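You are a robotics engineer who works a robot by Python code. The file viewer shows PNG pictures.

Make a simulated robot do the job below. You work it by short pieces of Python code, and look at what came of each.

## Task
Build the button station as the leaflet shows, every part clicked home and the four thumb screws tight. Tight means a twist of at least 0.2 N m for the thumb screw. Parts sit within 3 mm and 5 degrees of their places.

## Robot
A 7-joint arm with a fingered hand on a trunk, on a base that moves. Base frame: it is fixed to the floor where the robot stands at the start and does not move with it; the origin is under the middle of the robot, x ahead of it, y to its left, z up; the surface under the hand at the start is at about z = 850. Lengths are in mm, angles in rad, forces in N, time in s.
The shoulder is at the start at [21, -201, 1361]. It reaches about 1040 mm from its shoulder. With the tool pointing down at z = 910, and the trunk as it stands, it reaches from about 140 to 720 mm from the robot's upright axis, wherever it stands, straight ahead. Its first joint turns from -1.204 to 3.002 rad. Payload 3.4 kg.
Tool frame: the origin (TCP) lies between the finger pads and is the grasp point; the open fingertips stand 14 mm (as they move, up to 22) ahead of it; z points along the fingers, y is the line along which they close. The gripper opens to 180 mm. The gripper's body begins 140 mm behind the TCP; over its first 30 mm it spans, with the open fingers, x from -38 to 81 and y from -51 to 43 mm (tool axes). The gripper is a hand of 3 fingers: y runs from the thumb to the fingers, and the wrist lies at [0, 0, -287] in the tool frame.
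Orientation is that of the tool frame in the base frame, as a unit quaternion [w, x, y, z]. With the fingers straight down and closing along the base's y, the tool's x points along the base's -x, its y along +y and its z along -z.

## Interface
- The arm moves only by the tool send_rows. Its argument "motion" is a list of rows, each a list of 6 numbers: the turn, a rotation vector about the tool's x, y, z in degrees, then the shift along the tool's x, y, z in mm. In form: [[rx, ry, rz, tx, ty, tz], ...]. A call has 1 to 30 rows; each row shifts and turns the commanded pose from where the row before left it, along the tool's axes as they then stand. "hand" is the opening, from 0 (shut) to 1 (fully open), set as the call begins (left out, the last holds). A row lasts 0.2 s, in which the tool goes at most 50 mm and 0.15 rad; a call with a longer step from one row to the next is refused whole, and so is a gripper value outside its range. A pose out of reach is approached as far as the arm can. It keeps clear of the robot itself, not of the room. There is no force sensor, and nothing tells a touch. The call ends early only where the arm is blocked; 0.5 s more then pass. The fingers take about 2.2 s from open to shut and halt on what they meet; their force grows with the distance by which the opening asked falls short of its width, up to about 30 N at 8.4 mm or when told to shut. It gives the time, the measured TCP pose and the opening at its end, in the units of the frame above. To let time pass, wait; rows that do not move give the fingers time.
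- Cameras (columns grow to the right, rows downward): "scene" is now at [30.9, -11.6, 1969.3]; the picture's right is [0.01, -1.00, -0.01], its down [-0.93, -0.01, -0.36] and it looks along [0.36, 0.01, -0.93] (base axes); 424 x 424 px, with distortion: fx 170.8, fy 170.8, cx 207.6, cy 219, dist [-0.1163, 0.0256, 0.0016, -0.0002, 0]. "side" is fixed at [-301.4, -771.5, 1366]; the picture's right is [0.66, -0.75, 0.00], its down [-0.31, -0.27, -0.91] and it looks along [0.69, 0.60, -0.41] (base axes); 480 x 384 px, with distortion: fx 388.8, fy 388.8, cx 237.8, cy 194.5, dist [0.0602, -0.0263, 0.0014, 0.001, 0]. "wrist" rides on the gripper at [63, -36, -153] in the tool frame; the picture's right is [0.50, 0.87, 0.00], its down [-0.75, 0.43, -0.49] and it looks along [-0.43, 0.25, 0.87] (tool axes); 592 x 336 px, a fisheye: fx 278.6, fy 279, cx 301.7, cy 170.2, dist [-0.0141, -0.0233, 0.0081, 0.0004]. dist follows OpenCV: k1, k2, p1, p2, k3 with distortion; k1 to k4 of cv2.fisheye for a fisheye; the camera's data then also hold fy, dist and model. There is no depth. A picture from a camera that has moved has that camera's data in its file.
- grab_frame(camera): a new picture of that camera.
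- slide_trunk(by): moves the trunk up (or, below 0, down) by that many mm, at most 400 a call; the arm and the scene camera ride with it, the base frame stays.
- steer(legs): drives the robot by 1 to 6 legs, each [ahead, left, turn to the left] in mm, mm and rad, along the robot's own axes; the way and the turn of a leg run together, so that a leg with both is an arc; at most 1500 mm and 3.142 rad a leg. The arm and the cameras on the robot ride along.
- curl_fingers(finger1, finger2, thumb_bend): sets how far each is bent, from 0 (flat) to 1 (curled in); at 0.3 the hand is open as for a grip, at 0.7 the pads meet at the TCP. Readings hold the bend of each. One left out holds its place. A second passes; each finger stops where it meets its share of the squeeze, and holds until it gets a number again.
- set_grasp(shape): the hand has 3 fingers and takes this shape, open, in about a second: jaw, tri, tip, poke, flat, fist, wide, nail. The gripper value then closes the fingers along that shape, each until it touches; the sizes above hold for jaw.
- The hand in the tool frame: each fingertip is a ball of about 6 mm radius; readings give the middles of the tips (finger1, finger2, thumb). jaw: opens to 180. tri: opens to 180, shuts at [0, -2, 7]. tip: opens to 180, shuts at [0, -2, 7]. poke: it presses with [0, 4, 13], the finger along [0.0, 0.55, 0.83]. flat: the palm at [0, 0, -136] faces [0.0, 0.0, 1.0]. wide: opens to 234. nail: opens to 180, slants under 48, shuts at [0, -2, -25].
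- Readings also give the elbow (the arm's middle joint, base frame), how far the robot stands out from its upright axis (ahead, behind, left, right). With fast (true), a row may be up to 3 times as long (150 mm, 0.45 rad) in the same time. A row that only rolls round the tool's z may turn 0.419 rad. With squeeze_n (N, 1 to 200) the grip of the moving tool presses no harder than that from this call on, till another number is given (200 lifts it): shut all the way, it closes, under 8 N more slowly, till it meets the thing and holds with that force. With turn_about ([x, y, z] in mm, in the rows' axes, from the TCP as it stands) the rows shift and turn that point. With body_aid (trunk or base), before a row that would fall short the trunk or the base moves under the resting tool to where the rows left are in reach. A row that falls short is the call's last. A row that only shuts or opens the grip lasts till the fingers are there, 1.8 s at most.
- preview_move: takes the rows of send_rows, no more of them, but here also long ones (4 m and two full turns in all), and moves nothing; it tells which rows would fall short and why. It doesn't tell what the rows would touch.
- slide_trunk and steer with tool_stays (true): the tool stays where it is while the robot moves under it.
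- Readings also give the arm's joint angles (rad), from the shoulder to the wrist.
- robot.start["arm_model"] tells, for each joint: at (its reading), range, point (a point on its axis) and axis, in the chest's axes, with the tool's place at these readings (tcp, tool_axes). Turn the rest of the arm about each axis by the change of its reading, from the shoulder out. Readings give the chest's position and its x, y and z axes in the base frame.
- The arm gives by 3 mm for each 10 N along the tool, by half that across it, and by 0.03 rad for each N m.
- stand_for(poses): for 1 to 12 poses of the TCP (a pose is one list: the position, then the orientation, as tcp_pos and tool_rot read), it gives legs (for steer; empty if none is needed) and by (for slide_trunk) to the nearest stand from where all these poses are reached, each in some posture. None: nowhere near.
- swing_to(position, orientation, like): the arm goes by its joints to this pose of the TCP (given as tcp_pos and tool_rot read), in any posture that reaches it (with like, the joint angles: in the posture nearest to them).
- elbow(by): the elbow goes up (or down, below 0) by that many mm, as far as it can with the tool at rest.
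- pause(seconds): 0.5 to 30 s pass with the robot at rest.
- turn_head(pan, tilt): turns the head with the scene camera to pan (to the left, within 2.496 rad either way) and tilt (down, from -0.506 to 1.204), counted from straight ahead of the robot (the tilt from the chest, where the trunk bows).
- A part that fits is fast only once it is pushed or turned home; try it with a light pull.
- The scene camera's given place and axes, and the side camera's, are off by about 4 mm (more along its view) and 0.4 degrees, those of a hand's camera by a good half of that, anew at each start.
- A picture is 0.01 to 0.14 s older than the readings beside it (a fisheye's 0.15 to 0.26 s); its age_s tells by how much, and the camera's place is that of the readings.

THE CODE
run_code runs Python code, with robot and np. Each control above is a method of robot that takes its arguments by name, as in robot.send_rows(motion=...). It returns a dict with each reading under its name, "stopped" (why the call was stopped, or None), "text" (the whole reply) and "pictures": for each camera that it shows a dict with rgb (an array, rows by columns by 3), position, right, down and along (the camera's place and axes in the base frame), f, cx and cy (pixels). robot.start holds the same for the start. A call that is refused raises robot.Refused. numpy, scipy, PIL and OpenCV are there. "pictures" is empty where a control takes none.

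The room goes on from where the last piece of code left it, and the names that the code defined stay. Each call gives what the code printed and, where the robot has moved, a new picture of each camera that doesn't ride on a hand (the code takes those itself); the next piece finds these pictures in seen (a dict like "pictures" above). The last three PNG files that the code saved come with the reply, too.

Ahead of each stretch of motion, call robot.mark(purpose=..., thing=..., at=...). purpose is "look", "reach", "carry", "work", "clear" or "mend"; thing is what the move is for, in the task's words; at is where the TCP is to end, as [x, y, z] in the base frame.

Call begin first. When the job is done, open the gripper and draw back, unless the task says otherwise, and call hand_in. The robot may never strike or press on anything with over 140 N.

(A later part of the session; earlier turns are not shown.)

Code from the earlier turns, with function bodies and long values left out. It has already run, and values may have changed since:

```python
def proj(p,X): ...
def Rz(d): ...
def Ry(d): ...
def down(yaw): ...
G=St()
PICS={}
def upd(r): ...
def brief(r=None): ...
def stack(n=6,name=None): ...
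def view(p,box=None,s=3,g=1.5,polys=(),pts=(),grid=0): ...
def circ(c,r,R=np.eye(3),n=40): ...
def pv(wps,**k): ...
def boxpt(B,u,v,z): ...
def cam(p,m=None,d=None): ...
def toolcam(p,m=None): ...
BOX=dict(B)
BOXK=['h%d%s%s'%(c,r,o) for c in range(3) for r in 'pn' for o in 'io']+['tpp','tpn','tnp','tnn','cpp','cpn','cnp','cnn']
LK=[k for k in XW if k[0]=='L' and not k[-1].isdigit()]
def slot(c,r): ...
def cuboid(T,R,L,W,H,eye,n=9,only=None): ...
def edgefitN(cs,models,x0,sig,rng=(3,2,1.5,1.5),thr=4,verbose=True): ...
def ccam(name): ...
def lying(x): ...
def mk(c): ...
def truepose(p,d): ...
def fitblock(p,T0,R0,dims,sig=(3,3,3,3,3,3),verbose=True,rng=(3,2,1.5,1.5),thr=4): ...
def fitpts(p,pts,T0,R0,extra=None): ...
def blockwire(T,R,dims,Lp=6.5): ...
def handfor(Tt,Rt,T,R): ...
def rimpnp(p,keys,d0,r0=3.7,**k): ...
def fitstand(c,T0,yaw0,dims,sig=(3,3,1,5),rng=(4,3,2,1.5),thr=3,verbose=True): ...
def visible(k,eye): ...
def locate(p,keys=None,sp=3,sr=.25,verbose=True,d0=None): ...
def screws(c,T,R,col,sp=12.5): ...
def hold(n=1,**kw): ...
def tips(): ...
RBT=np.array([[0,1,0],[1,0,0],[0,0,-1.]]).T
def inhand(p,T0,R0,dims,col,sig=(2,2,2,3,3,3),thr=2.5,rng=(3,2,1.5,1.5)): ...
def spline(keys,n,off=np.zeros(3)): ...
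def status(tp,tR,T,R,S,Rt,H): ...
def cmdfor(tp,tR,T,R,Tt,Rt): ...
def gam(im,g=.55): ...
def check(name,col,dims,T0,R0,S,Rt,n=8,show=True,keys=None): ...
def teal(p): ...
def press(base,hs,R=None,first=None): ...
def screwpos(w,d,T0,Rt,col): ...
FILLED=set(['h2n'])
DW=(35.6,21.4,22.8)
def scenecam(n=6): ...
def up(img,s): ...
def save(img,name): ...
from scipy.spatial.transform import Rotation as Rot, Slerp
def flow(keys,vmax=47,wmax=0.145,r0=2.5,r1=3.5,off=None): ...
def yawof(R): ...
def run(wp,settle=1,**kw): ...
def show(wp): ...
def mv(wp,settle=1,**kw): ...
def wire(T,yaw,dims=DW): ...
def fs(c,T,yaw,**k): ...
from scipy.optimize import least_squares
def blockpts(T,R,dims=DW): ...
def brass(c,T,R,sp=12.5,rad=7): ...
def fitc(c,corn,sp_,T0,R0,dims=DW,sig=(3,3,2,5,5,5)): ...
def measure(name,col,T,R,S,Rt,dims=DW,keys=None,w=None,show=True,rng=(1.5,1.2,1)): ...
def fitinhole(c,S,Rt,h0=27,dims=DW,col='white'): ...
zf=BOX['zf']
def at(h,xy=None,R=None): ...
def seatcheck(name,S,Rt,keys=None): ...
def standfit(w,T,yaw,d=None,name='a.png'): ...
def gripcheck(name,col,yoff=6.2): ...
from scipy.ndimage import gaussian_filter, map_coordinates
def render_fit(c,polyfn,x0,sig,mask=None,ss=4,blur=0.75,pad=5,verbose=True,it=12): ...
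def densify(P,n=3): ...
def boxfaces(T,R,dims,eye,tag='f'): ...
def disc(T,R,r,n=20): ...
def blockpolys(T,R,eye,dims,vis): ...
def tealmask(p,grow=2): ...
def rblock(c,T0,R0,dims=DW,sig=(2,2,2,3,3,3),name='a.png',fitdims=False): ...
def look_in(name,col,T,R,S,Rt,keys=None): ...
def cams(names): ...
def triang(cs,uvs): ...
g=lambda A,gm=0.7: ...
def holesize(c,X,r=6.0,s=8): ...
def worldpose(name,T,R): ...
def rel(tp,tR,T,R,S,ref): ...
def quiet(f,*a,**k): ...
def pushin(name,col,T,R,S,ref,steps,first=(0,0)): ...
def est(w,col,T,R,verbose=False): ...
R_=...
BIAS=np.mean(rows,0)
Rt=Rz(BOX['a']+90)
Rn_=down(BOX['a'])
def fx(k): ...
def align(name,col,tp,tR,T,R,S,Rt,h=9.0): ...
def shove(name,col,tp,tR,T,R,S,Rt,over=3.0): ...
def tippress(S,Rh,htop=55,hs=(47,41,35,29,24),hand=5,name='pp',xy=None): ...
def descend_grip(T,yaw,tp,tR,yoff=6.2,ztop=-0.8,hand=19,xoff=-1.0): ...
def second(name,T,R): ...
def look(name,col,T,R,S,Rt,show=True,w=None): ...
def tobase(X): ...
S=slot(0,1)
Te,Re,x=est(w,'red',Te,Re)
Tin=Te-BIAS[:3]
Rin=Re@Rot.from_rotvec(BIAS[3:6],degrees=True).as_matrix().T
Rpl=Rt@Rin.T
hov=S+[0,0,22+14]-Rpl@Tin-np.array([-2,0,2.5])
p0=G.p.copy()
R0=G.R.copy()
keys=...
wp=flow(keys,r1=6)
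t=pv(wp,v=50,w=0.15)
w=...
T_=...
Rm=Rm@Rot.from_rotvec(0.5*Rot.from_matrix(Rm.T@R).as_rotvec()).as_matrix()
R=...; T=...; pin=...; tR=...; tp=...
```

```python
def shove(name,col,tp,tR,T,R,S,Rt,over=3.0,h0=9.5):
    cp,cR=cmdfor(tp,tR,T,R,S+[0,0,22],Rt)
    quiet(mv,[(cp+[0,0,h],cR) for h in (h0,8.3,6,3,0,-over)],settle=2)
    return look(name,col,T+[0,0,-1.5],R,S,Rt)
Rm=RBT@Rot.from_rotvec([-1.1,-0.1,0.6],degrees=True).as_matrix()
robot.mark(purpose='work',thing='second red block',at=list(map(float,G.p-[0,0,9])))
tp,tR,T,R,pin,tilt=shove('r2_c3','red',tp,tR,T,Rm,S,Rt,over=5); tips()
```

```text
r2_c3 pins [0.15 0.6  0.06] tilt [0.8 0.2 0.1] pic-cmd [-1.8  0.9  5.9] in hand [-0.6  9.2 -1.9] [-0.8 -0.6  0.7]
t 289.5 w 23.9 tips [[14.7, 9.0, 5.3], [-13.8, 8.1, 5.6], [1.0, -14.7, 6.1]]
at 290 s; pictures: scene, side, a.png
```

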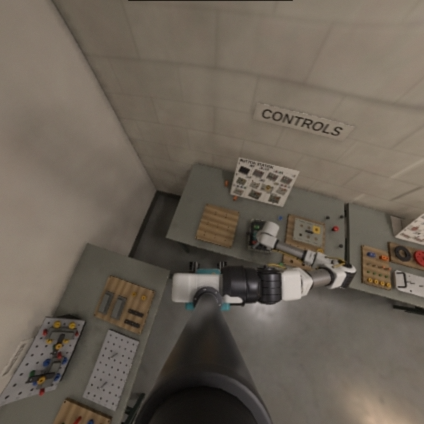

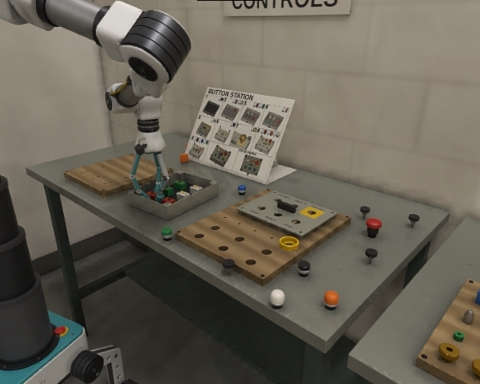

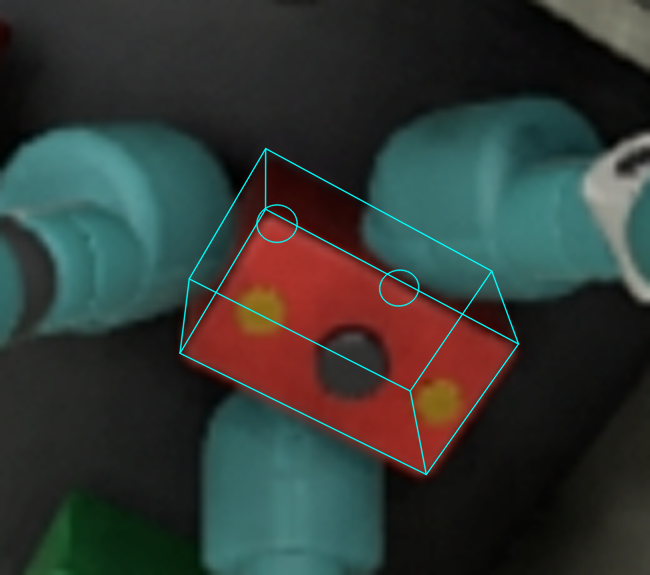

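```python
q=G.p.copy()
quiet(mv,[(q+[0,0,4],G.R),(q+[0,0,8],G.R)],settle=2)
tp,tR,T,R,pin,tilt=look('r2_c4','red',T+[0,0,2],R,S,Rt)
if pin[2]<1.2:
    c=tippress(S,Rn_,xy=S[:2]+[2,-0.5],hs=(47,41,35,29,23),name='pp3'); save(view(c,(150,20,450,300),s=3,g=1.6),'b.png')
    FILLED.add('h0p')
    for cc,rr in((1,1),(2,1),(0,-1)): fitinhole(c,slot(cc,rr),Rt,23)
```

```text
r2_c4 pins [-0.03  0.37  0.37] tilt [ 0.4  0.2 -0.2] pic-cmd [-2.3  0.2 -0.2] in hand [-0.9  9.9 -0.3] [-0.9 -0.3  0.4]
t 296.3 w 11.0 tips [[6.7, 3.9, 4.6], [-4.8, 2.8, 5.3], [0.2, -8.8, 4.5]]
press: pic-cmd [-1.2  0.2 13.9] tcp above floor 36.9
h, lean [23.1  1.2  0. ] top-S [ 0.5  0.  23.1] res [ 0.3 -0.1 -0.2  0.2  0.   0.1  0. ]
h, lean [22.9  2.   0.1] top-S [ 0.8  0.1 22.9] res [ 0.1 -0.1 -0.   0.1 -0.   0.2  0. ]
h, lean [23.5  0.6 -0.1] top-S [ 0.2 -0.  23.5] res [ 0.1 -0.2  0.   0.3  0.1  0.1 -0. ]
at 296 s; pictures: scene, side, a.png, b.png
```

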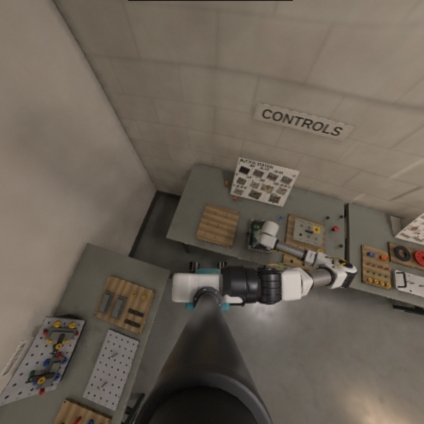

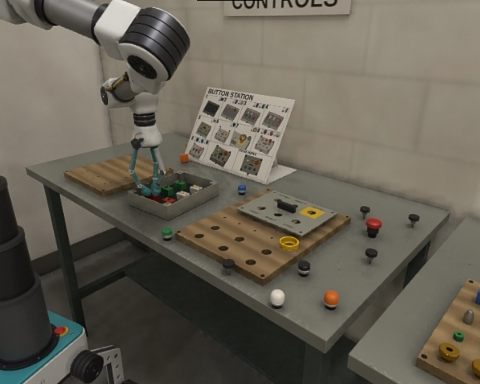

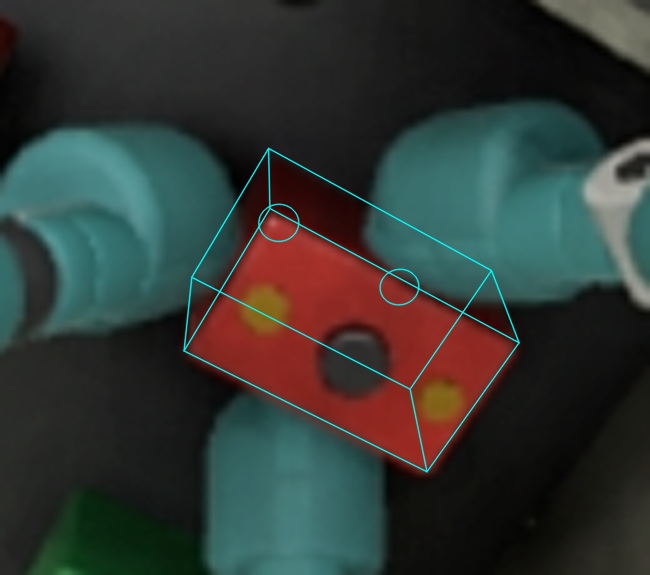

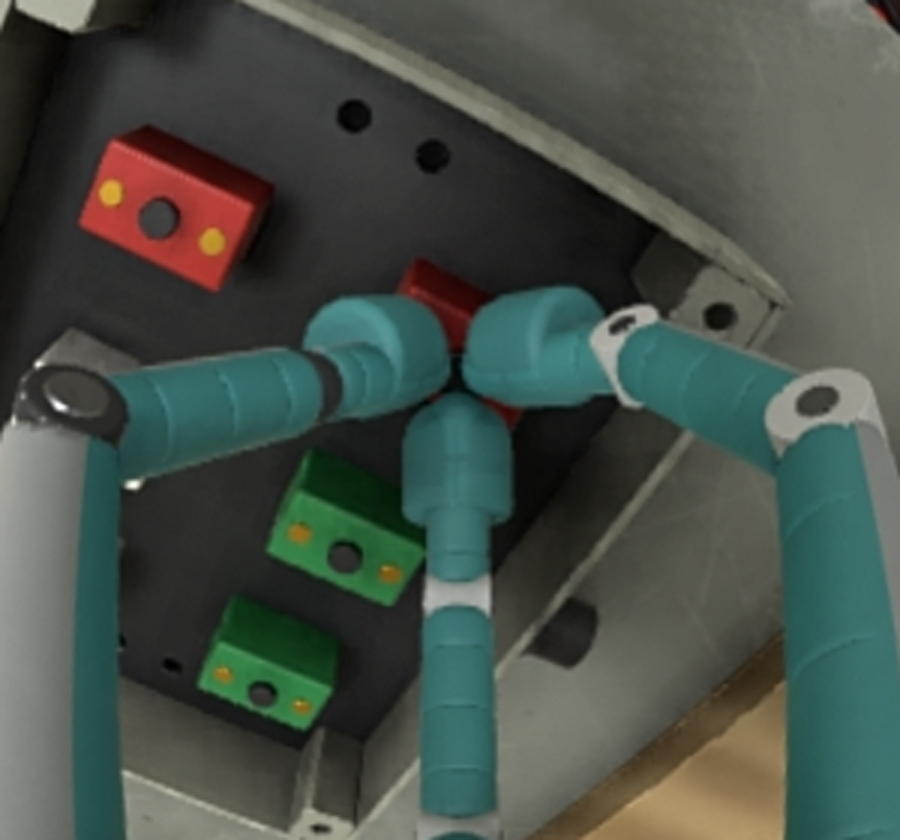

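```python
def camn(n):
    ww=PICS[n]
    return cam(ww,None,quiet(locate,ww,keys=LK))
ims=[]
for n,box in (('g2_hover',(215,222,275,292)),('g2_hover',(100,135,160,205)),('r2_hover',(310,266,370,336)),('leafB',(375,42,435,112)),('w1_hover',(0,190,60,260)),('w1_hover',(35,240,95,310))):
    ims.append(view(camn(n),box,s=7,g=1.6,grid=10))
save(np.vstack([np.hstack(ims[:3]),np.hstack(ims[3:])]),'a.png')
for n in ['g2_hover','g2_grip','r2_hover','r2_grip','r2_lift','leafB','leafA','w1_hover','w1_pre','w1_grip','r1_hover','g1_hover']:
    c=camn(n); print(n,c['position'].round(0),proj(c,np.array([[655,335,880],[760,427,880]])).round(0).tolist())
```

```text
g2_hover [ 550.  502. 1064.] [[125.0, 180.0], [239.0, 265.0]]
g2_grip [ 549.  501. 1034.] [[106.0, 195.0], [230.0, 287.0]]
r2_hover [ 695.  635. 1069.] [[350.0, 326.0], [428.0, 247.0]]
r2_grip [ 689.  637. 1039.] [[357.0, 345.0], [443.0, 266.0]]
r2_lift [ 689.  634. 1102.] [[349.0, 304.0], [420.0, 226.0]]
leafB [ 533.  294. 1135.] [[344.0, -2.0], [406.0, 79.0]]
leafA [ 543.   71. 1189.] [[501.0, 8.0], [514.0, 72.0]]
w1_hover [ 237.  649. 1079.] [[22.0, 220.0], [64.0, 278.0]]
w1_pre [ 229.  649. 1053.] [[15.0, 231.0], [58.0, 289.0]]
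w1_grip [ 229.  651. 1034.] [[8.0, 237.0], [53.0, 295.0]]
r1_hover [ 476.  788. 1064.] [[251.0, 360.0], [332.0, 357.0]]
g1_hover [ 319.  615. 1064.] [[-25.0, 58.0], [-15.0, 148.0]]
at 296 s; pictures: a.png
```

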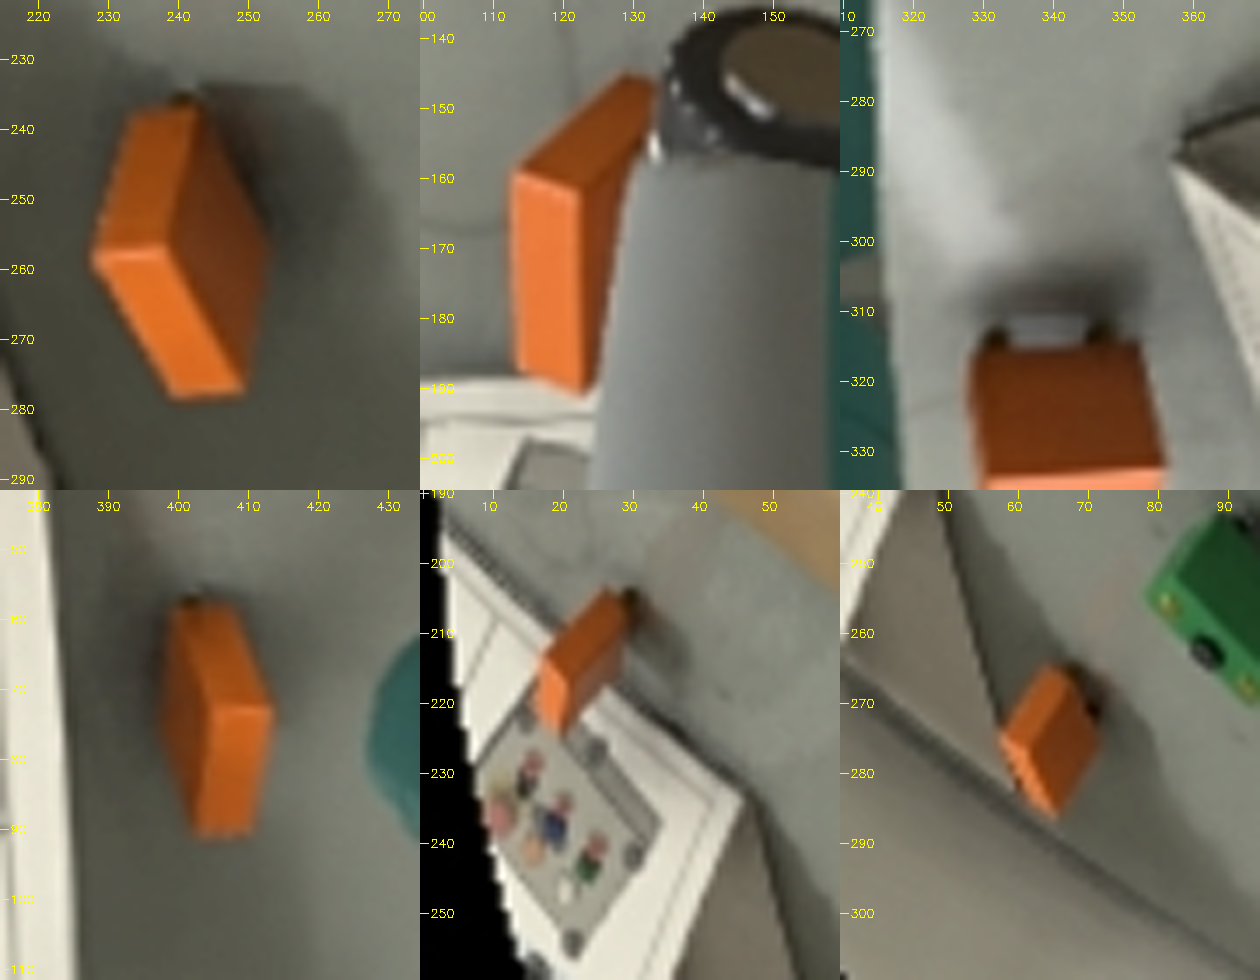

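```python
CN={n:camn(n) for n in ['g2_hover','r2_hover','leafB','w1_hover','g2_grip','r2_lift']}
# corners: (along, across, bottom) with +along = away from the robot, +across = to the left
obs2=[('g2_hover',{(-1,-1,0):(227.5,258),(-1,1,0):(238.5,257),(1,1,0):(249.5,277.3),(1,-1,0):(239,278.3),(-1,-1,1):(233.5,237.5),(-1,1,1):(242.7,236.2),(1,1,1):(253,256.5)}),
      ('leafB',{(-1,-1,0):(404.6,72.5),(-1,1,0):(413.5,72.3),(1,1,0):(410.3,90.8),(1,-1,0):(402.2,91),(-1,-1,1):(399.5,58.5),(-1,1,1):(407.5,58)})]
obs1=[('g2_hover',{(-1,-1,0):(112.5,159),(-1,1,0):(122,162),(1,1,0):(123,191),(1,-1,0):(113.3,188),(-1,-1,1):(130,145)}),
      ('r2_hover',{(-1,1,1):(328,316),(1,1,1):(352.5,314.5),(-1,1,0):(330,333.5),(1,1,0):(356,332)})]
def f(x):
    e=[]
    for obs,(X,Y,A) in((obs2,x[0:3]),(obs1,x[3:6])):
        b=blockpts(np.array([X,Y,x[6]]),Rz(A),x[7:10])
        for n,o in obs:
            e+=[proj(CN[n],b[k])[0]-np.array(v) for k,v in o.items()]
    return np.r_[np.concatenate(e),(x[6]-x[9]-859.6)/0.3]
s=least_squares(f,[760,427,10,655,335,-20,888,32,11,28]); print(s.x.round(1),np.abs(s.fun).max(),s.fun.round(1))
xo=s.x
# wall geometry at the short ends
c=cams(['r2_c1'])[0]; c2=cams(['g2_c1'])[0]
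def wallpolys():
    P=[]
    for u,z in((105,898),(108,898),(105,zf)):
        for sg in(-1,1): P.append(np.array([boxpt(BOX,sg*u,v,z) for v in np.linspace(-60,60,15)]))
    return P
print(boxpt(BOX,105,0,898),boxpt(BOX,105,0,zf))
save(np.hstack([view(c,(240,0,400,110),s=5,g=2.0,polys=wallpolys()),view(c2,(160,140,320,250),s=5,g=2.0,polys=wallpolys())]),'a.png')
```

```text
[756.8 427.7  10.  645.2 334.4 -23.4 888.   31.5  10.4  28.5] 1.9335074693125875 [-0.4  0.4 -1.5  0.4 -1.   0.3  0.1  0.2 -1.   1.  -1.   1.  -1.   1.1  1.8  0.3  0.9  0.3  1.  -0.4  1.5 -0.3  1.4 -0.3  1.1  0.  -0.  -0.8 -0.3 -0.2 -0.8
 -0.2  0.1 -0.8 -1.8 -0.8  0.5 -1.9  0.4 -1.8  1.1 -1.4  0.8 -1.7 -0.3]
[504.71 106.63 898.  ] [504.71 106.63 861.81]
at 296 s; pictures: a.png
```

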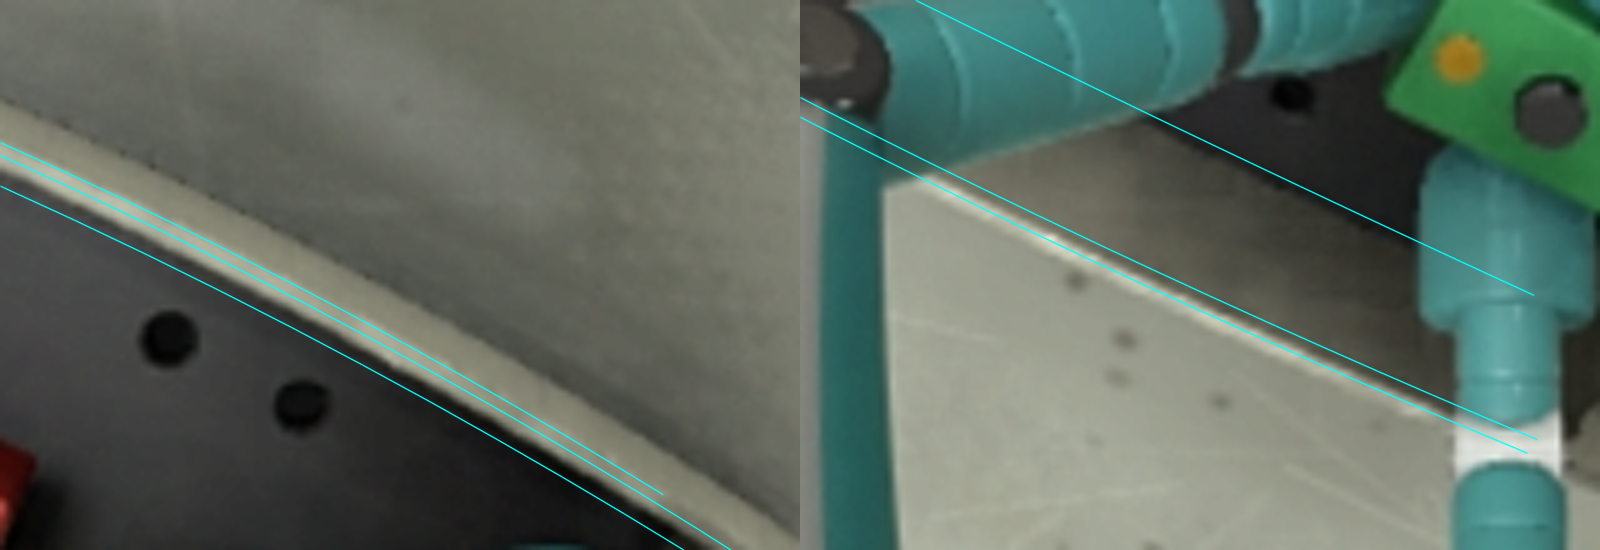

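```python
DT=(31.8,10.6,28.0)
To1=np.array([645.2,334.4,888.]); yo1=-23.4; Rg=down(yo1); hv=To1-11.8*Rg[:,1]; hv[2]=915
robot.mark(purpose='reach',thing='orange terminal',at=[float(hv[0]),float(hv[1]),889])
quiet(mv,[at(32),at(42),at(52)],settle=0)
p0=G.p.copy();R0=G.R.copy()
keys=[(p0,R0),(p0+[28,14,20],down(1)),(np.array([500,235,946.]),down(-12)),(hv+[-22,-10,22],down(-22)),(hv+[0,0,8],Rg),(hv,Rg)]
wp=flow(keys,r0=1.5); print(len(wp))
mv(wp,settle=2,hand=45/180,squeeze_n=20); tips()
w=stack(8,'o1_hover'); save(up(w['rgb'],2),'w.png')
```

```text
11
t 300.2 stop None tcp [640.8 323.4 913.9] err [ 0.29 -0.17 -1.1 ] rot err deg [ 0.25  0.07 -0.5 ] w 43.6 q [ 0.84  0.51 -0.98  1.4   0.93 -1.62 -0.23]
t 300.2 w 43.6 tips [[25.7, 13.8, 6.4], [-25.0, 14.5, 7.4], [0.0, -28.1, 7.4]]
at 300 s; pictures: scene, side, w.png
```

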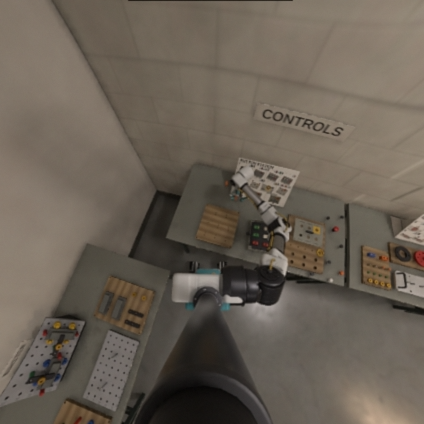

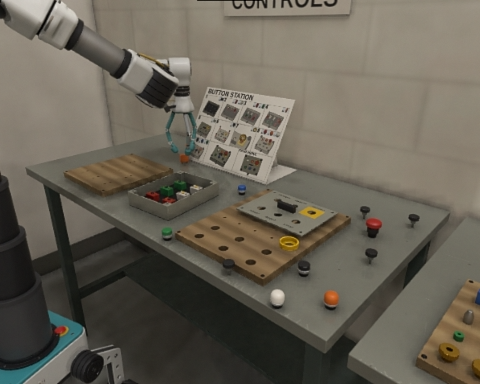

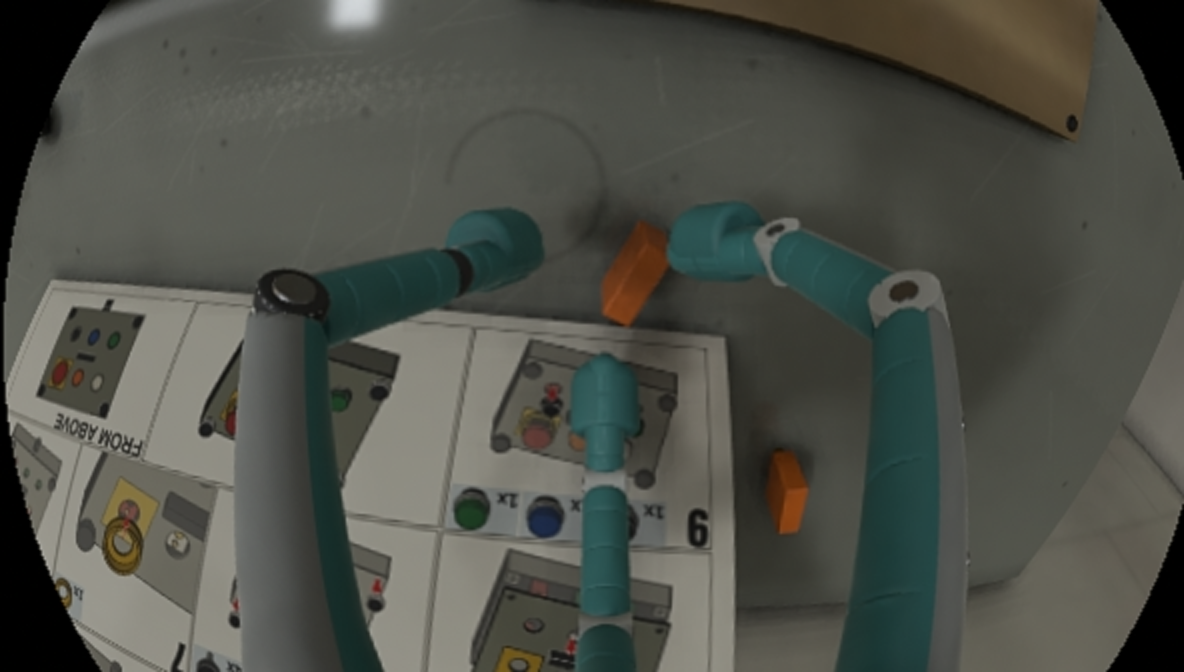

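```python
def rbox(c,T0,R0,dims,sig,name='a.png',dsig=None,zoom=6,grow=2):
    eye=c['position']; vis=[v for l,P,v in boxfaces(T0,R0,dims,eye)]
    pose=lambda x:(T0+x[:3],R0@Rot.from_rotvec(x[3:6],degrees=True).as_matrix())
    def fn(x):
        T,R=pose(x); dm=np.array(dims)+(x[6:9] if dsig is not None else 0)
        return [(l,P) for (l,P,v),u in zip(boxfaces(T,R,dm,eye),vis) if u]
    x,(I,Mo,M)=render_fit(c,fn,np.zeros(9 if dsig is not None else 6),list(sig)+(list(dsig) if dsig is not None else []),mask=tealmask(c,grow),it=16)
    if name:
        g=lambda A:255*(np.clip(A,0,255)/255)**0.6
        save(up(np.hstack([g(I),g(Mo)*M[...,None],128+4*(I-Mo)*M[...,None]]).astype(np.float32),zoom),name)
    T,R=pose(x); return T,R,(np.array(dims)+x[6:9] if dsig is not None else dims)
c=cam(w,None,None); tp,tR=truepose(w,None); print(tp-G.p)
print(proj(c,np.array(list(blockpts(To1,Rz(yo1),DT).values()))).round(0).tolist())
T_,R_,dm=rbox(c,To1,Rz(yo1),DT,(3,3,0.7,.3,.3,4)); T_,R_,dm=rbox(c,T_,R_,DT,(3,3,0.7,.3,.3,4),dsig=(1,1,1)); print(T_,yawof(R_)+90,np.degrees(np.arctan2(R_[1,0],R_[0,0])),dm,'in tool',tR.T@(T_-tp))
T2_,R2_,dm2=rbox(c,np.array([756.8,427.7,888]),Rz(10),DT,(3,3,0.7,.3,.3,4),name=None); T2_,R2_,dm2=rbox(c,T2_,R2_,DT,(3,3,0.7,.3,.3,4),dsig=(1,1,1),name='b.png'); print(T2_,np.degrees(np.arctan2(R2_[1,0],R2_[0,0])),dm2)
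```

```text
Traceback (most recent call last):
  File "code159", line 13, in <module>
    c=cam(w,None,None); tp,tR=truepose(w,None); print(tp-G.p)
                              ~~~~~~~~^^^^^^^^
  File "code33", line 2, in truepose
    def truepose(p,d): return p['tcp']+d[:3],rv(np.radians(d[3:]))@p['R']
                                       ~^^^^
TypeError: 'NoneType' object is not subscriptable
at 300 s; pictures: none, as the robot has not moved
```

```python
d=quiet(locate,w,keys=LK); print(d)
c=cam(w,None,d); tp,tR=truepose(w,d); print(tp-G.p)
yw=lambda R:float(np.degrees(np.arctan2(R[1,0],R[0,0])))
T_,R_,dm=rbox(c,To1,Rz(yo1),DT,(3,3,0.7,.3,.3,4)); T_,R_,dm=rbox(c,T_,R_,DT,(3,3,0.7,.3,.3,4),dsig=(1,1,1)); print(T_,yw(R_),dm,'in tool',tR.T@(T_-tp))
T2_,R2_,dm2=rbox(c,np.array([756.8,427.7,888]),Rz(10),DT,(3,3,0.7,.3,.3,4),name=None); T2_,R2_,dm2=rbox(c,T2_,R2_,DT,(3,3,0.7,.3,.3,4),dsig=(1,1,1),name='b.png'); print(T2_,yw(R2_),dm2)
```

```text
[-1.  -0.5  2.   0.   0.   0. ]
[-0.86 -1.03  1.58]
rfit [ 0.01  0.41  0.6  -0.21 -0.06  0.06] sd [0.32 0.16 0.51 0.26 0.29 0.59] it 15
rfit [ 0.13 -0.07 -0.16  0.02 -0.03  0.22 -0.54  0.52 -0.09] sd [0.32 0.15 0.61 0.28 0.29 0.57 0.35 0.25 0.76] it 15
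[645.35 334.74 888.44] -23.118150613428927 [31.26 11.12 27.91] in tool [-0.31 13.33 28.2 ]
rfit [-0.99  1.16  0.3   0.05 -0.07  0.81] sd [0.56 0.35 0.52 0.26 0.29 0.56] it 15
rfit [ 0.11  0.08 -0.12  0.02 -0.04  0.82  0.25  0.57 -0.33] sd [0.63 0.38 0.57 0.28 0.29 0.59 0.51 0.23 0.56] it 15
[755.91 428.94 888.18] 11.626669786139008 [32.05 11.17 27.67]
at 300 s; pictures: a.png, b.png
```

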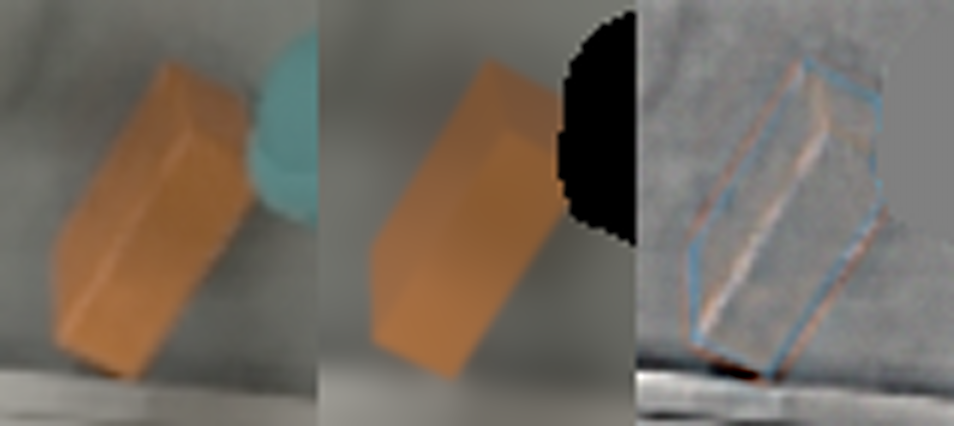

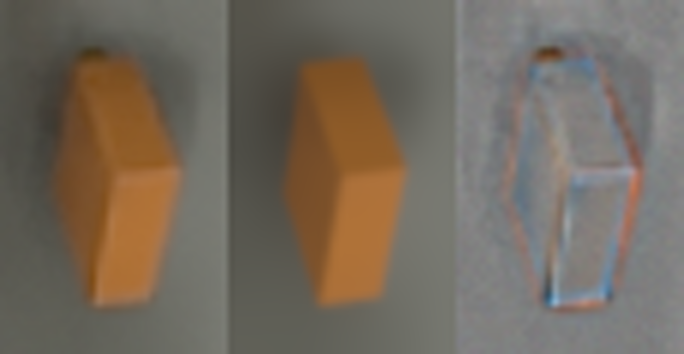

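```python
DT=(31.8,11.2,28.0); RTT=np.diag([1.,-1,-1])   # terminal's axes in the tool
def descend_term(T,yaw,tp,tR,want_in=(-0.5,12.2,1.0)):
    dy=(yaw-yawof(tR)+90)%180-90
    Rn=Rz(dy)@G.R; tRn=Rz(dy)@tR
    want=T-tRn@np.array(want_in); q=G.p+(want-tp); h=G.p[2]-q[2]
    mv(flow([(G.p,G.R),(np.array([q[0],q[1],q[2]+min(16,h*0.6)]),Rn),(q,Rn)],vmax=11,r0=1,r1=1.5),settle=1)
descend_term(T_,yw(R_),tp,tR)
w=stack(8,'o1_pre'); tc=toolcam(w)
Tq,Rq,_=rbox(tc,np.array([-0.5,12.2,1.0]),RTT,DT,(2,2,1,.5,.5,2)); print(Tq,Rot.from_matrix(RTT.T@Rq).as_rotvec(degrees=True)); tips()
```

```text
t 301.5 stop None tcp [641.4 324.9 887.4] err [ 0.45  0.16 -0.41] rot err deg [ 0.36  0.04 -0.64] w 43.6 q [ 0.83  0.48 -0.99  1.34  0.91 -1.56 -0.26]
rfit [ 0.09 -1.14  0.74  0.1  -0.18  0.7 ] sd [0.2  0.21 0.56 0.29 0.38 0.34] it 15
[-0.41 11.06  1.74] [ 0.1  -0.18  0.7 ]
t 301.5 w 43.6 tips [[25.7, 13.8, 6.4], [-25.0, 14.5, 7.4], [0.0, -28.1, 7.4]]
at 301 s; pictures: scene, side, a.png
```

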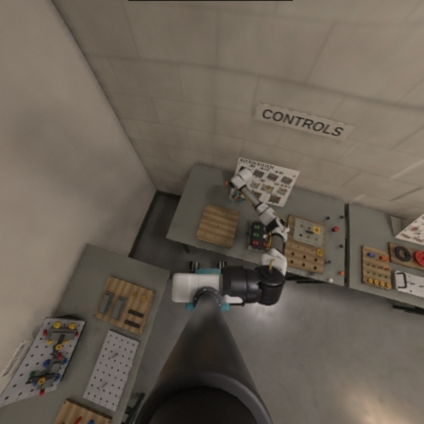

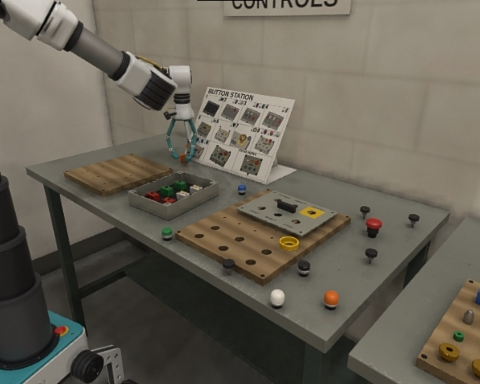

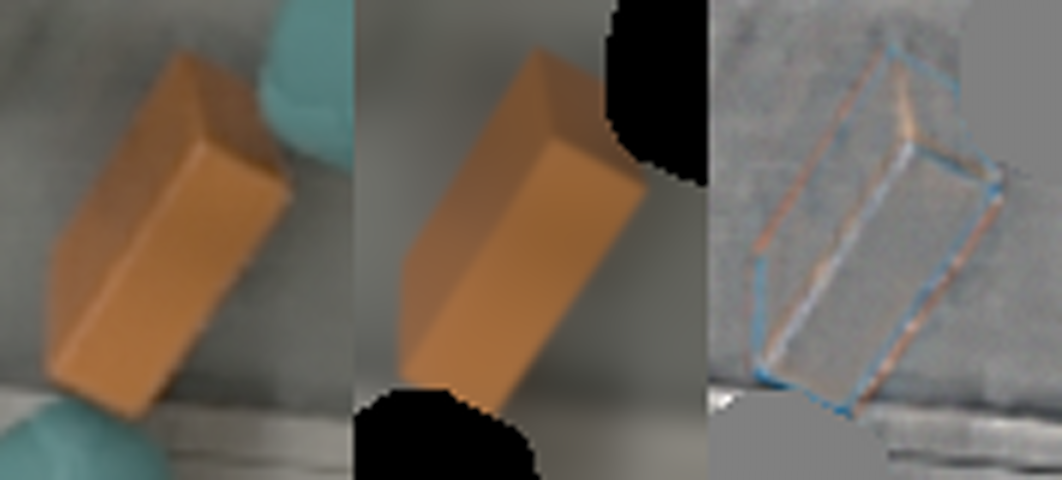

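```python
upd(robot.curl_fingers(finger1=0.642,finger2=0.642)); tips(); print(G.r['bend'])
w=stack(8,'o1_grip'); tc=toolcam(w)
Tq,Rq,_=rbox(tc,Tq+[0,-1,0],Rq,DT,(2,2,1,3,3,2)); print(Tq,Rot.from_matrix(RTT.T@Rq).as_rotvec(degrees=True))
save(view(tc,(245,80,385,205),s=5,g=1.5),'b.png')
```

```text
t 302.5 w 27.3 tips [[20.4, 8.2, 7.9], [-20.4, 10.6, 7.7], [0.0, -28.1, 7.4]]
[0.63, 0.63, 0.6]
rfit [-0.9  -2.63 -1.1  -5.46 -0.52  0.95] sd [0.23 0.21 0.58 0.44 1.15 0.41] it 15
[-1.31  7.43  0.64] [-5.36 -0.74  1.63]
at 303 s; pictures: scene, side, a.png, b.png
```

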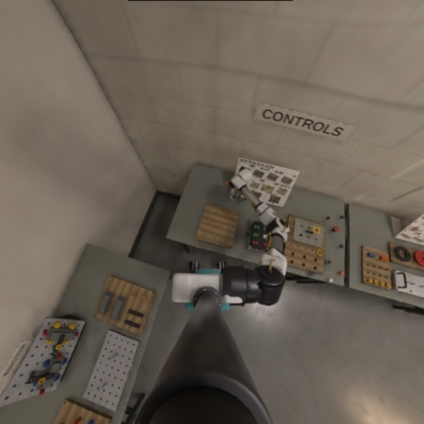

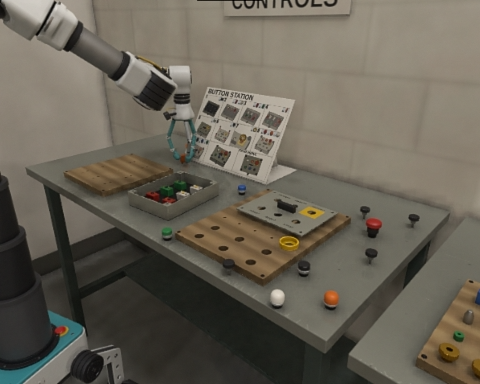

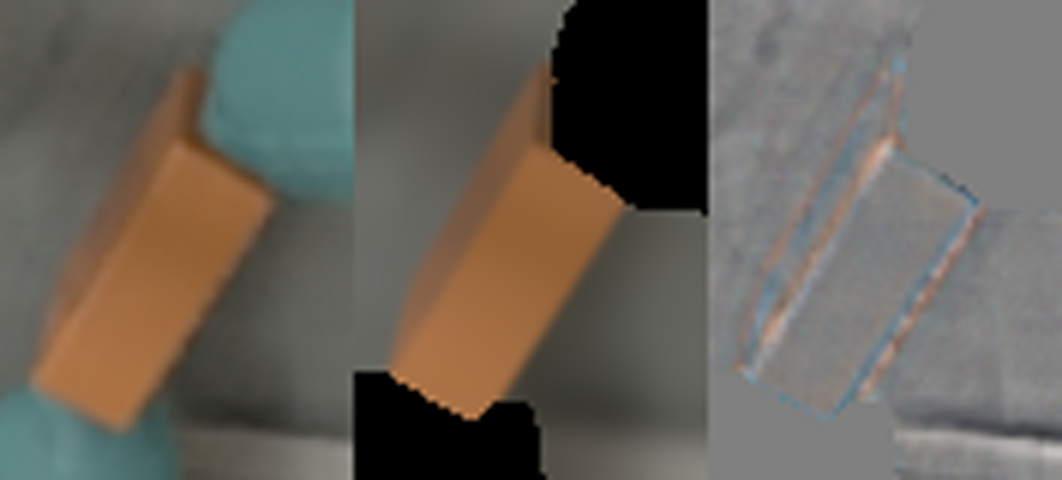

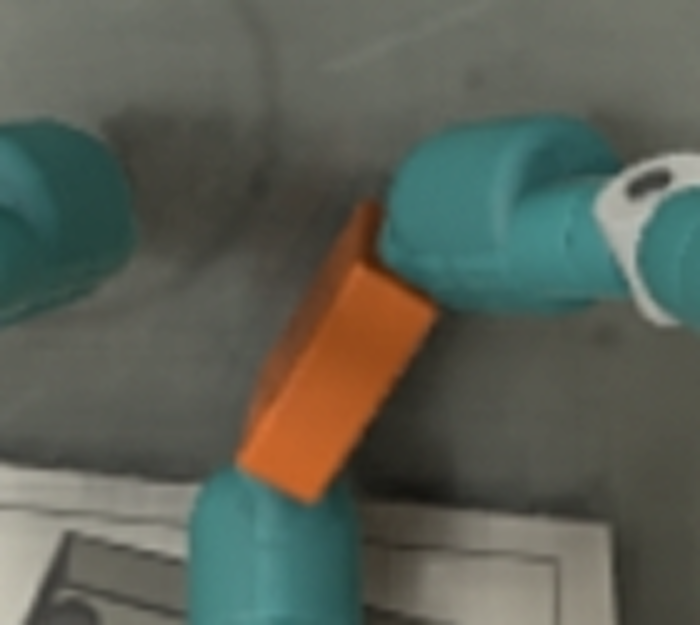

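```python
St=np.array(boxpt(BOX,BOX['tu'],0,zf)); Rtt=Rz(BOX['a']-90); HT=DT[2]
Rpl=Rtt@Rq.T; print(St,yawof(Rpl),Rpl[:,2])
hov=St+[0,0,HT+16]-Rpl@Tq-np.array([-1,-0.5,2.3])
robot.mark(purpose='carry',thing='orange terminal',at=list(map(float,hov-[0,0,14])))
p0=G.p.copy();R0=G.R.copy()
keys=[(p0,R0),(p0+[-3,-1,40],R0),(np.array([570,230,958.]),down(30)),(hov+[5,8,46],Rpl@Rz(6)),(hov+[0,0,16],Rpl),(hov,Rpl)]
wp=flow(keys,r1=5); print(len(wp)); show(wp[-7:]); t=pv(wp,v=50,w=0.15)
def lookT(name,T,R,St,Rtt,sig=(2,2,1,3,2,2),w=None):
    if w is None: w=stack(10,name)
    d=locate(w,keys=BOXK,verbose=False); tp,tR=truepose(w,d); tc=toolcam(w)
    T,R,_=quiet(rbox,tc,T,R,DT,sig,name=None); T,R,_=quiet(rbox,tc,T,R,DT,(1,1,0.5,2,1,1))
    Tw=tp+tR@T; Rw=tR@R; pin=Tw+Rw@[0,0,-HT-7.5]-(St+[0,0,-7.5]); tilt=Rot.from_matrix(Rw@Rtt.T).as_rotvec(degrees=True)
    print(name,'pins',pin.round(2),'tilt',tilt.round(1),'pic-cmd',(tp-G.p).round(1),'in hand',T.round(1),Rot.from_matrix(RTT.T@R).as_rotvec(degrees=True).round(1))
    return tp,tR,T,R,pin,tilt
if 'every row' in t:
    mv(wp,settle=2); tips()
    tp,tR,T,R,pin,tilt=lookT('o1_c1',Tq,Rq,St,Rtt); w=PICS['o1_c1']; c=cam(w,None,locate(w,keys=BOXK))
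    save(view(c,(90,0,480,300),s=2.6,g=1.9,polys=[circ(fx(k),3.6) for k in BOXK if k[:3] not in FILLED]),'b.png')
```

```text
[490.38 105.62 861.81] 92.37613028175298 [ 0.09  0.02 -1.  ]
20
[523. 147. 955.] 69.2 3.8
[514. 131. 954.] 76.9 4.6
[506. 117. 952.] 83.9 5.2
[501. 109. 943.] 89.4 5.4
[499. 105. 922.] 92.3 5.4
[499. 105. 909.] 92.4 5.4
[499. 105. 905.] 92.4 5.4
20 every row is in reach
fingertips at the last pose, as now bent (base frame): [[490.0, 86.0, 895.0], [488.0, 126.0, 896.0], [527.0, 107.0, 900.0]]
t 307.0 stop None tcp [498.3 104.7 904.5] err [-0.47 -0.4  -0.32] rot err deg [ 0.15  0.23 -0.46] w 27.9 q [ 0.58  1.26 -1.12  2.06  1.   -1.2  -2.1 ]
t 307.0 w 27.9 tips [[20.4, 8.2, 7.9], [-20.4, 10.6, 7.7], [0.0, -28.1, 7.4]]
o1_c1 pins [ 0.02 -1.23 17.88] tilt [ 0.8 -1.8  0.3] pic-cmd [-1.4 -1.5  2.4] in hand [-0.6  8.  -1.1] [-3.4 -0.3  2.5]
loc d [-0.51 -1.03  2.62  0.15 -0.11 -0.17] sd [0.1  0.13 0.35 0.22 0.18 0.05] n 3 med 0.07 []
at 307 s; pictures: scene, side, a.png, b.png
```

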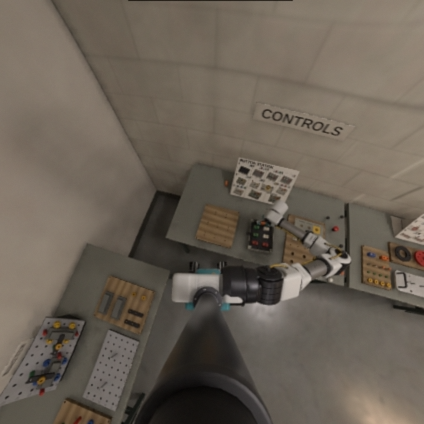

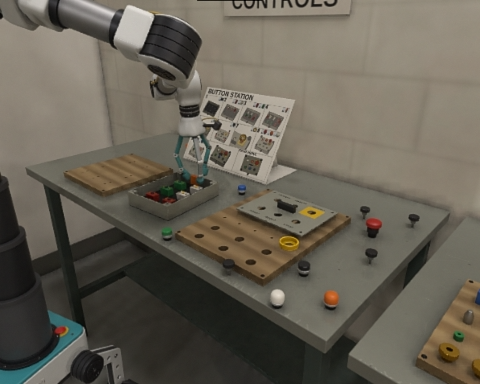

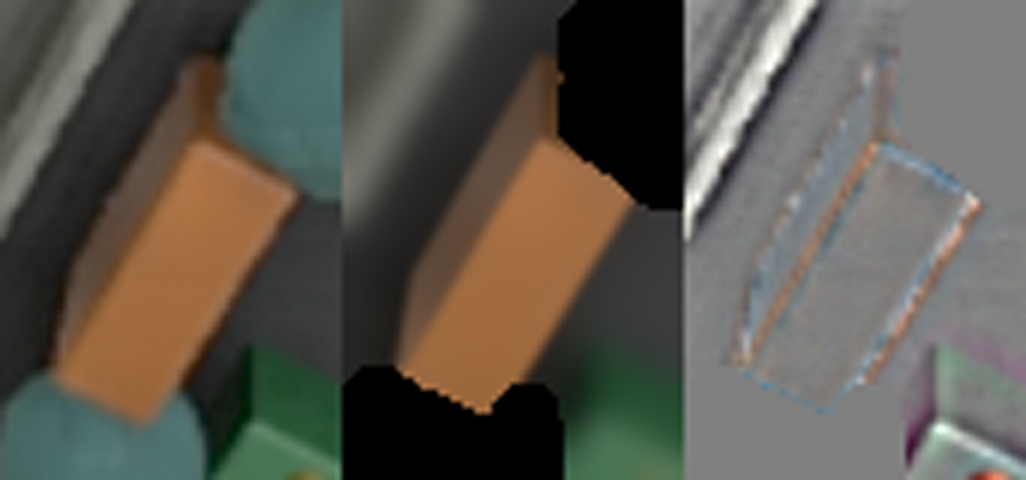

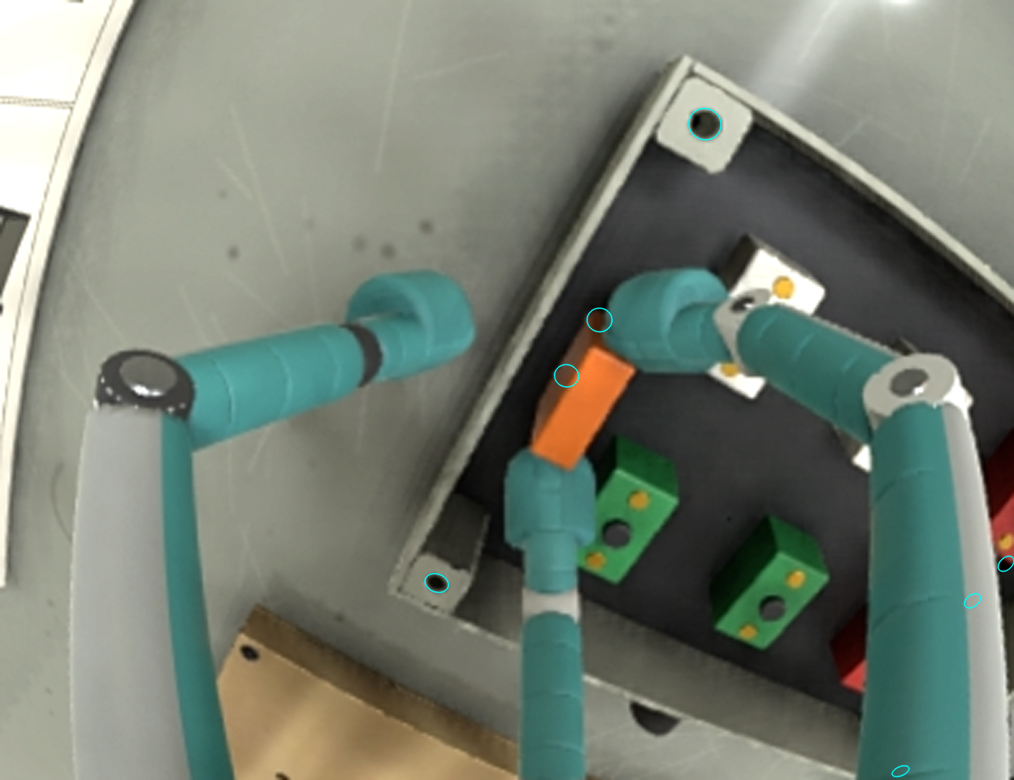

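```python
def darkblob(c,X,r=3.6,Rn=np.eye(3)):
    """centre of a dark hole, found in a rectified patch"""
    n=57; g_=np.linspace(-7,7,n); xx,yy=np.meshgrid(g_,g_); o=np.zeros(2)
    L=c['rgb'].astype(float).mean(-1); tm=tealmask(c,1)
    for it in range(3):
        P=np.stack([X[0]+o[0]+xx.ravel(),X[1]+o[1]+yy.ravel(),np.full(xx.size,X[2])],1); uv=proj(c,P)
        if uv.min()<1 or uv[:,0].max()>L.shape[1]-2 or uv[:,1].max()>L.shape[0]-2: return None
        I=map_coordinates(L,[uv[:,1],uv[:,0]],order=1).reshape(n,n); rr=np.hypot(xx,yy)
        if map_coordinates(tm.astype(float),[uv[:,1],uv[:,0]],order=0).reshape(n,n)[rr<r+1.5].any(): return None
        ring=I[(rr>r+1.0)&(rr<r+2.4)]; bg=np.median(ring); fg=np.percentile(I[rr<r*0.7],50)
        if fg>0.6*bg: return None
        m=np.clip(((bg-I)/(bg-fg)-0.25)/0.5,0,1)*(rr<r+1.6)
        o=o+np.array([(m*xx).sum(),(m*yy).sum()])/m.sum()
    if np.percentile(ring,10)<0.55*bg or np.percentile(ring,90)>1.6*bg: return None
    return proj(c,X+np.r_[o,0])[0]
def brassblob(c,X):
    uv=proj(c,X)[0]; H_,W_=c['rgb'].shape[:2]
    if not(9<uv[0]<W_-9 and 9<uv[1]<H_-9): return None
    rp=np.linalg.norm(proj(c,X+np.array(c['right'])*2.7)[0]-uv); img=c['rgb'].astype(float); tm=tealmask(c,1)
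    for it in range(3):
        x0,y0=int(round(uv[0])),int(round(uv[1])); rr=int(np.ceil(rp+2))
        yy,xx=np.mgrid[y0-rr:y0+rr+1,x0-rr:x0+rr+1]
        if yy.min()<0 or xx.min()<0 or yy.max()>=H_ or xx.max()>=W_: return None
        P=img[yy,xx]; dd=np.hypot(xx-uv[0],yy-uv[1])
        if tm[yy,xx][dd<rp+1].any(): return None
        m=(np.minimum(P[...,0],P[...,1]*1.35)-P[...,2]*1.15)/(P.sum(-1)/3+25)
        lo=np.percentile(m,20)
        if m.max()-lo<0.25: return None
        m=np.clip((np.clip((m-lo)/(m.max()-lo),0,1)-0.3)/0.4,0,1)*(dd<=rp+2)
        uv=np.array([(m*xx).sum(),(m*yy).sum()])/m.sum()
    if not 0.55<m.sum()/(np.pi*rp*rp)<1.7: return None
    return uv
SCREWS=[slot(cc,rr)+Rz(BOX['a']-90)@[s*12.5,0,24.3] for cc in range(3) for rr in(-1,1) for s in(-1,1)]
def loc2(w,dark,bright=(),d0=None,verbose=True,sp=3,sr=0.25):
    d=np.array([-1,-0.5,2,0,0,-0.2]) if d0 is None else np.array(d0,float); dp=np.array([-0.5,-0.5,2,0.1,0,-0.2])
    for it in range(3):
        c=cam(w,None,d); O=[]
        for X,r in dark:
            u=darkblob(c,X,r)
            if u is not None: O.append((X,u,0.25))
        for X in bright:
            u=brassblob(c,X)
            if u is not None: O.append((X,u,0.4))
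        if not O: return d
        f=lambda x:np.r_[np.concatenate([(proj(cam(w,None,x),X)[0]-u)/s for X,u,s in O]),(x[:3]-dp[:3])/sp,(x[3:]-dp[3:])/sr]
        s=least_squares(f,d,loss='soft_l1'); d=s.x
    if verbose:
        print('loc2',d.round(2),'n',len(O),'res px',[round(float(np.linalg.norm(proj(cam(w,None,d),X)[0]-u)),1) for X,u,_ in O])
    return d
def boxdark(): return [(fx(k),3.6 if k[0]!='c' else 3.2) for k in BOXK if k[:3] not in FILLED and k[:2] not in FILLED]
def locbox(w,verbose=True): return loc2(w,boxdark(),SCREWS,d0=quiet(locate,w,keys=BOXK),verbose=verbose)
d=locbox(w); c=cam(w,None,d)
for n in('r2_c1','pp3'): print(quiet(locate,PICS[n],keys=BOXK).round(2)); locbox(PICS[n])
tp,tR=truepose(w,d); print((tp+tR@(T+R@[0,0,-HT-7.5])-(St+[0,0,-7.5])).round(2))
save(np.hstack([view(c,(285,100,345,185),s=9,g=2.6),view(c,(285,100,345,185),s=9,g=2.6,polys=[circ(fx(k),3.6) for k in('tpp','tpn')])]),'b.png')
```

```text
loc2 [-0.51 -1.    2.53  0.12 -0.12 -0.16] n 8 res px [0.1, 0.1, 0.1, 0.3, 0.1, 0.3, 0.1, 0.1]
[-0.97 -1.36  1.74 -0.04  0.19 -0.12]
loc2 [-1.03 -1.5   1.22  0.03  0.03 -0.05] n 15 res px [0.1, 0.1, 0.5, 0.2, 0.4, 0.2, 0.2, 0.1, 0.2, 9.7, 0.4, 0.1, 0.1, 0.1, 0.1]
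[-0.01 -0.59  3.37 -0.04  0.16 -0.18]
loc2 [-0.08 -0.59  2.91 -0.01  0.   -0.15] n 11 res px [0.3, 0.2, 0.1, 0.5, 0.1, 0.1, 0.2, 0.2, 0.1, 0.1, 0.1]
[ 0.02 -1.23 17.78]
at 307 s; pictures: b.png
```

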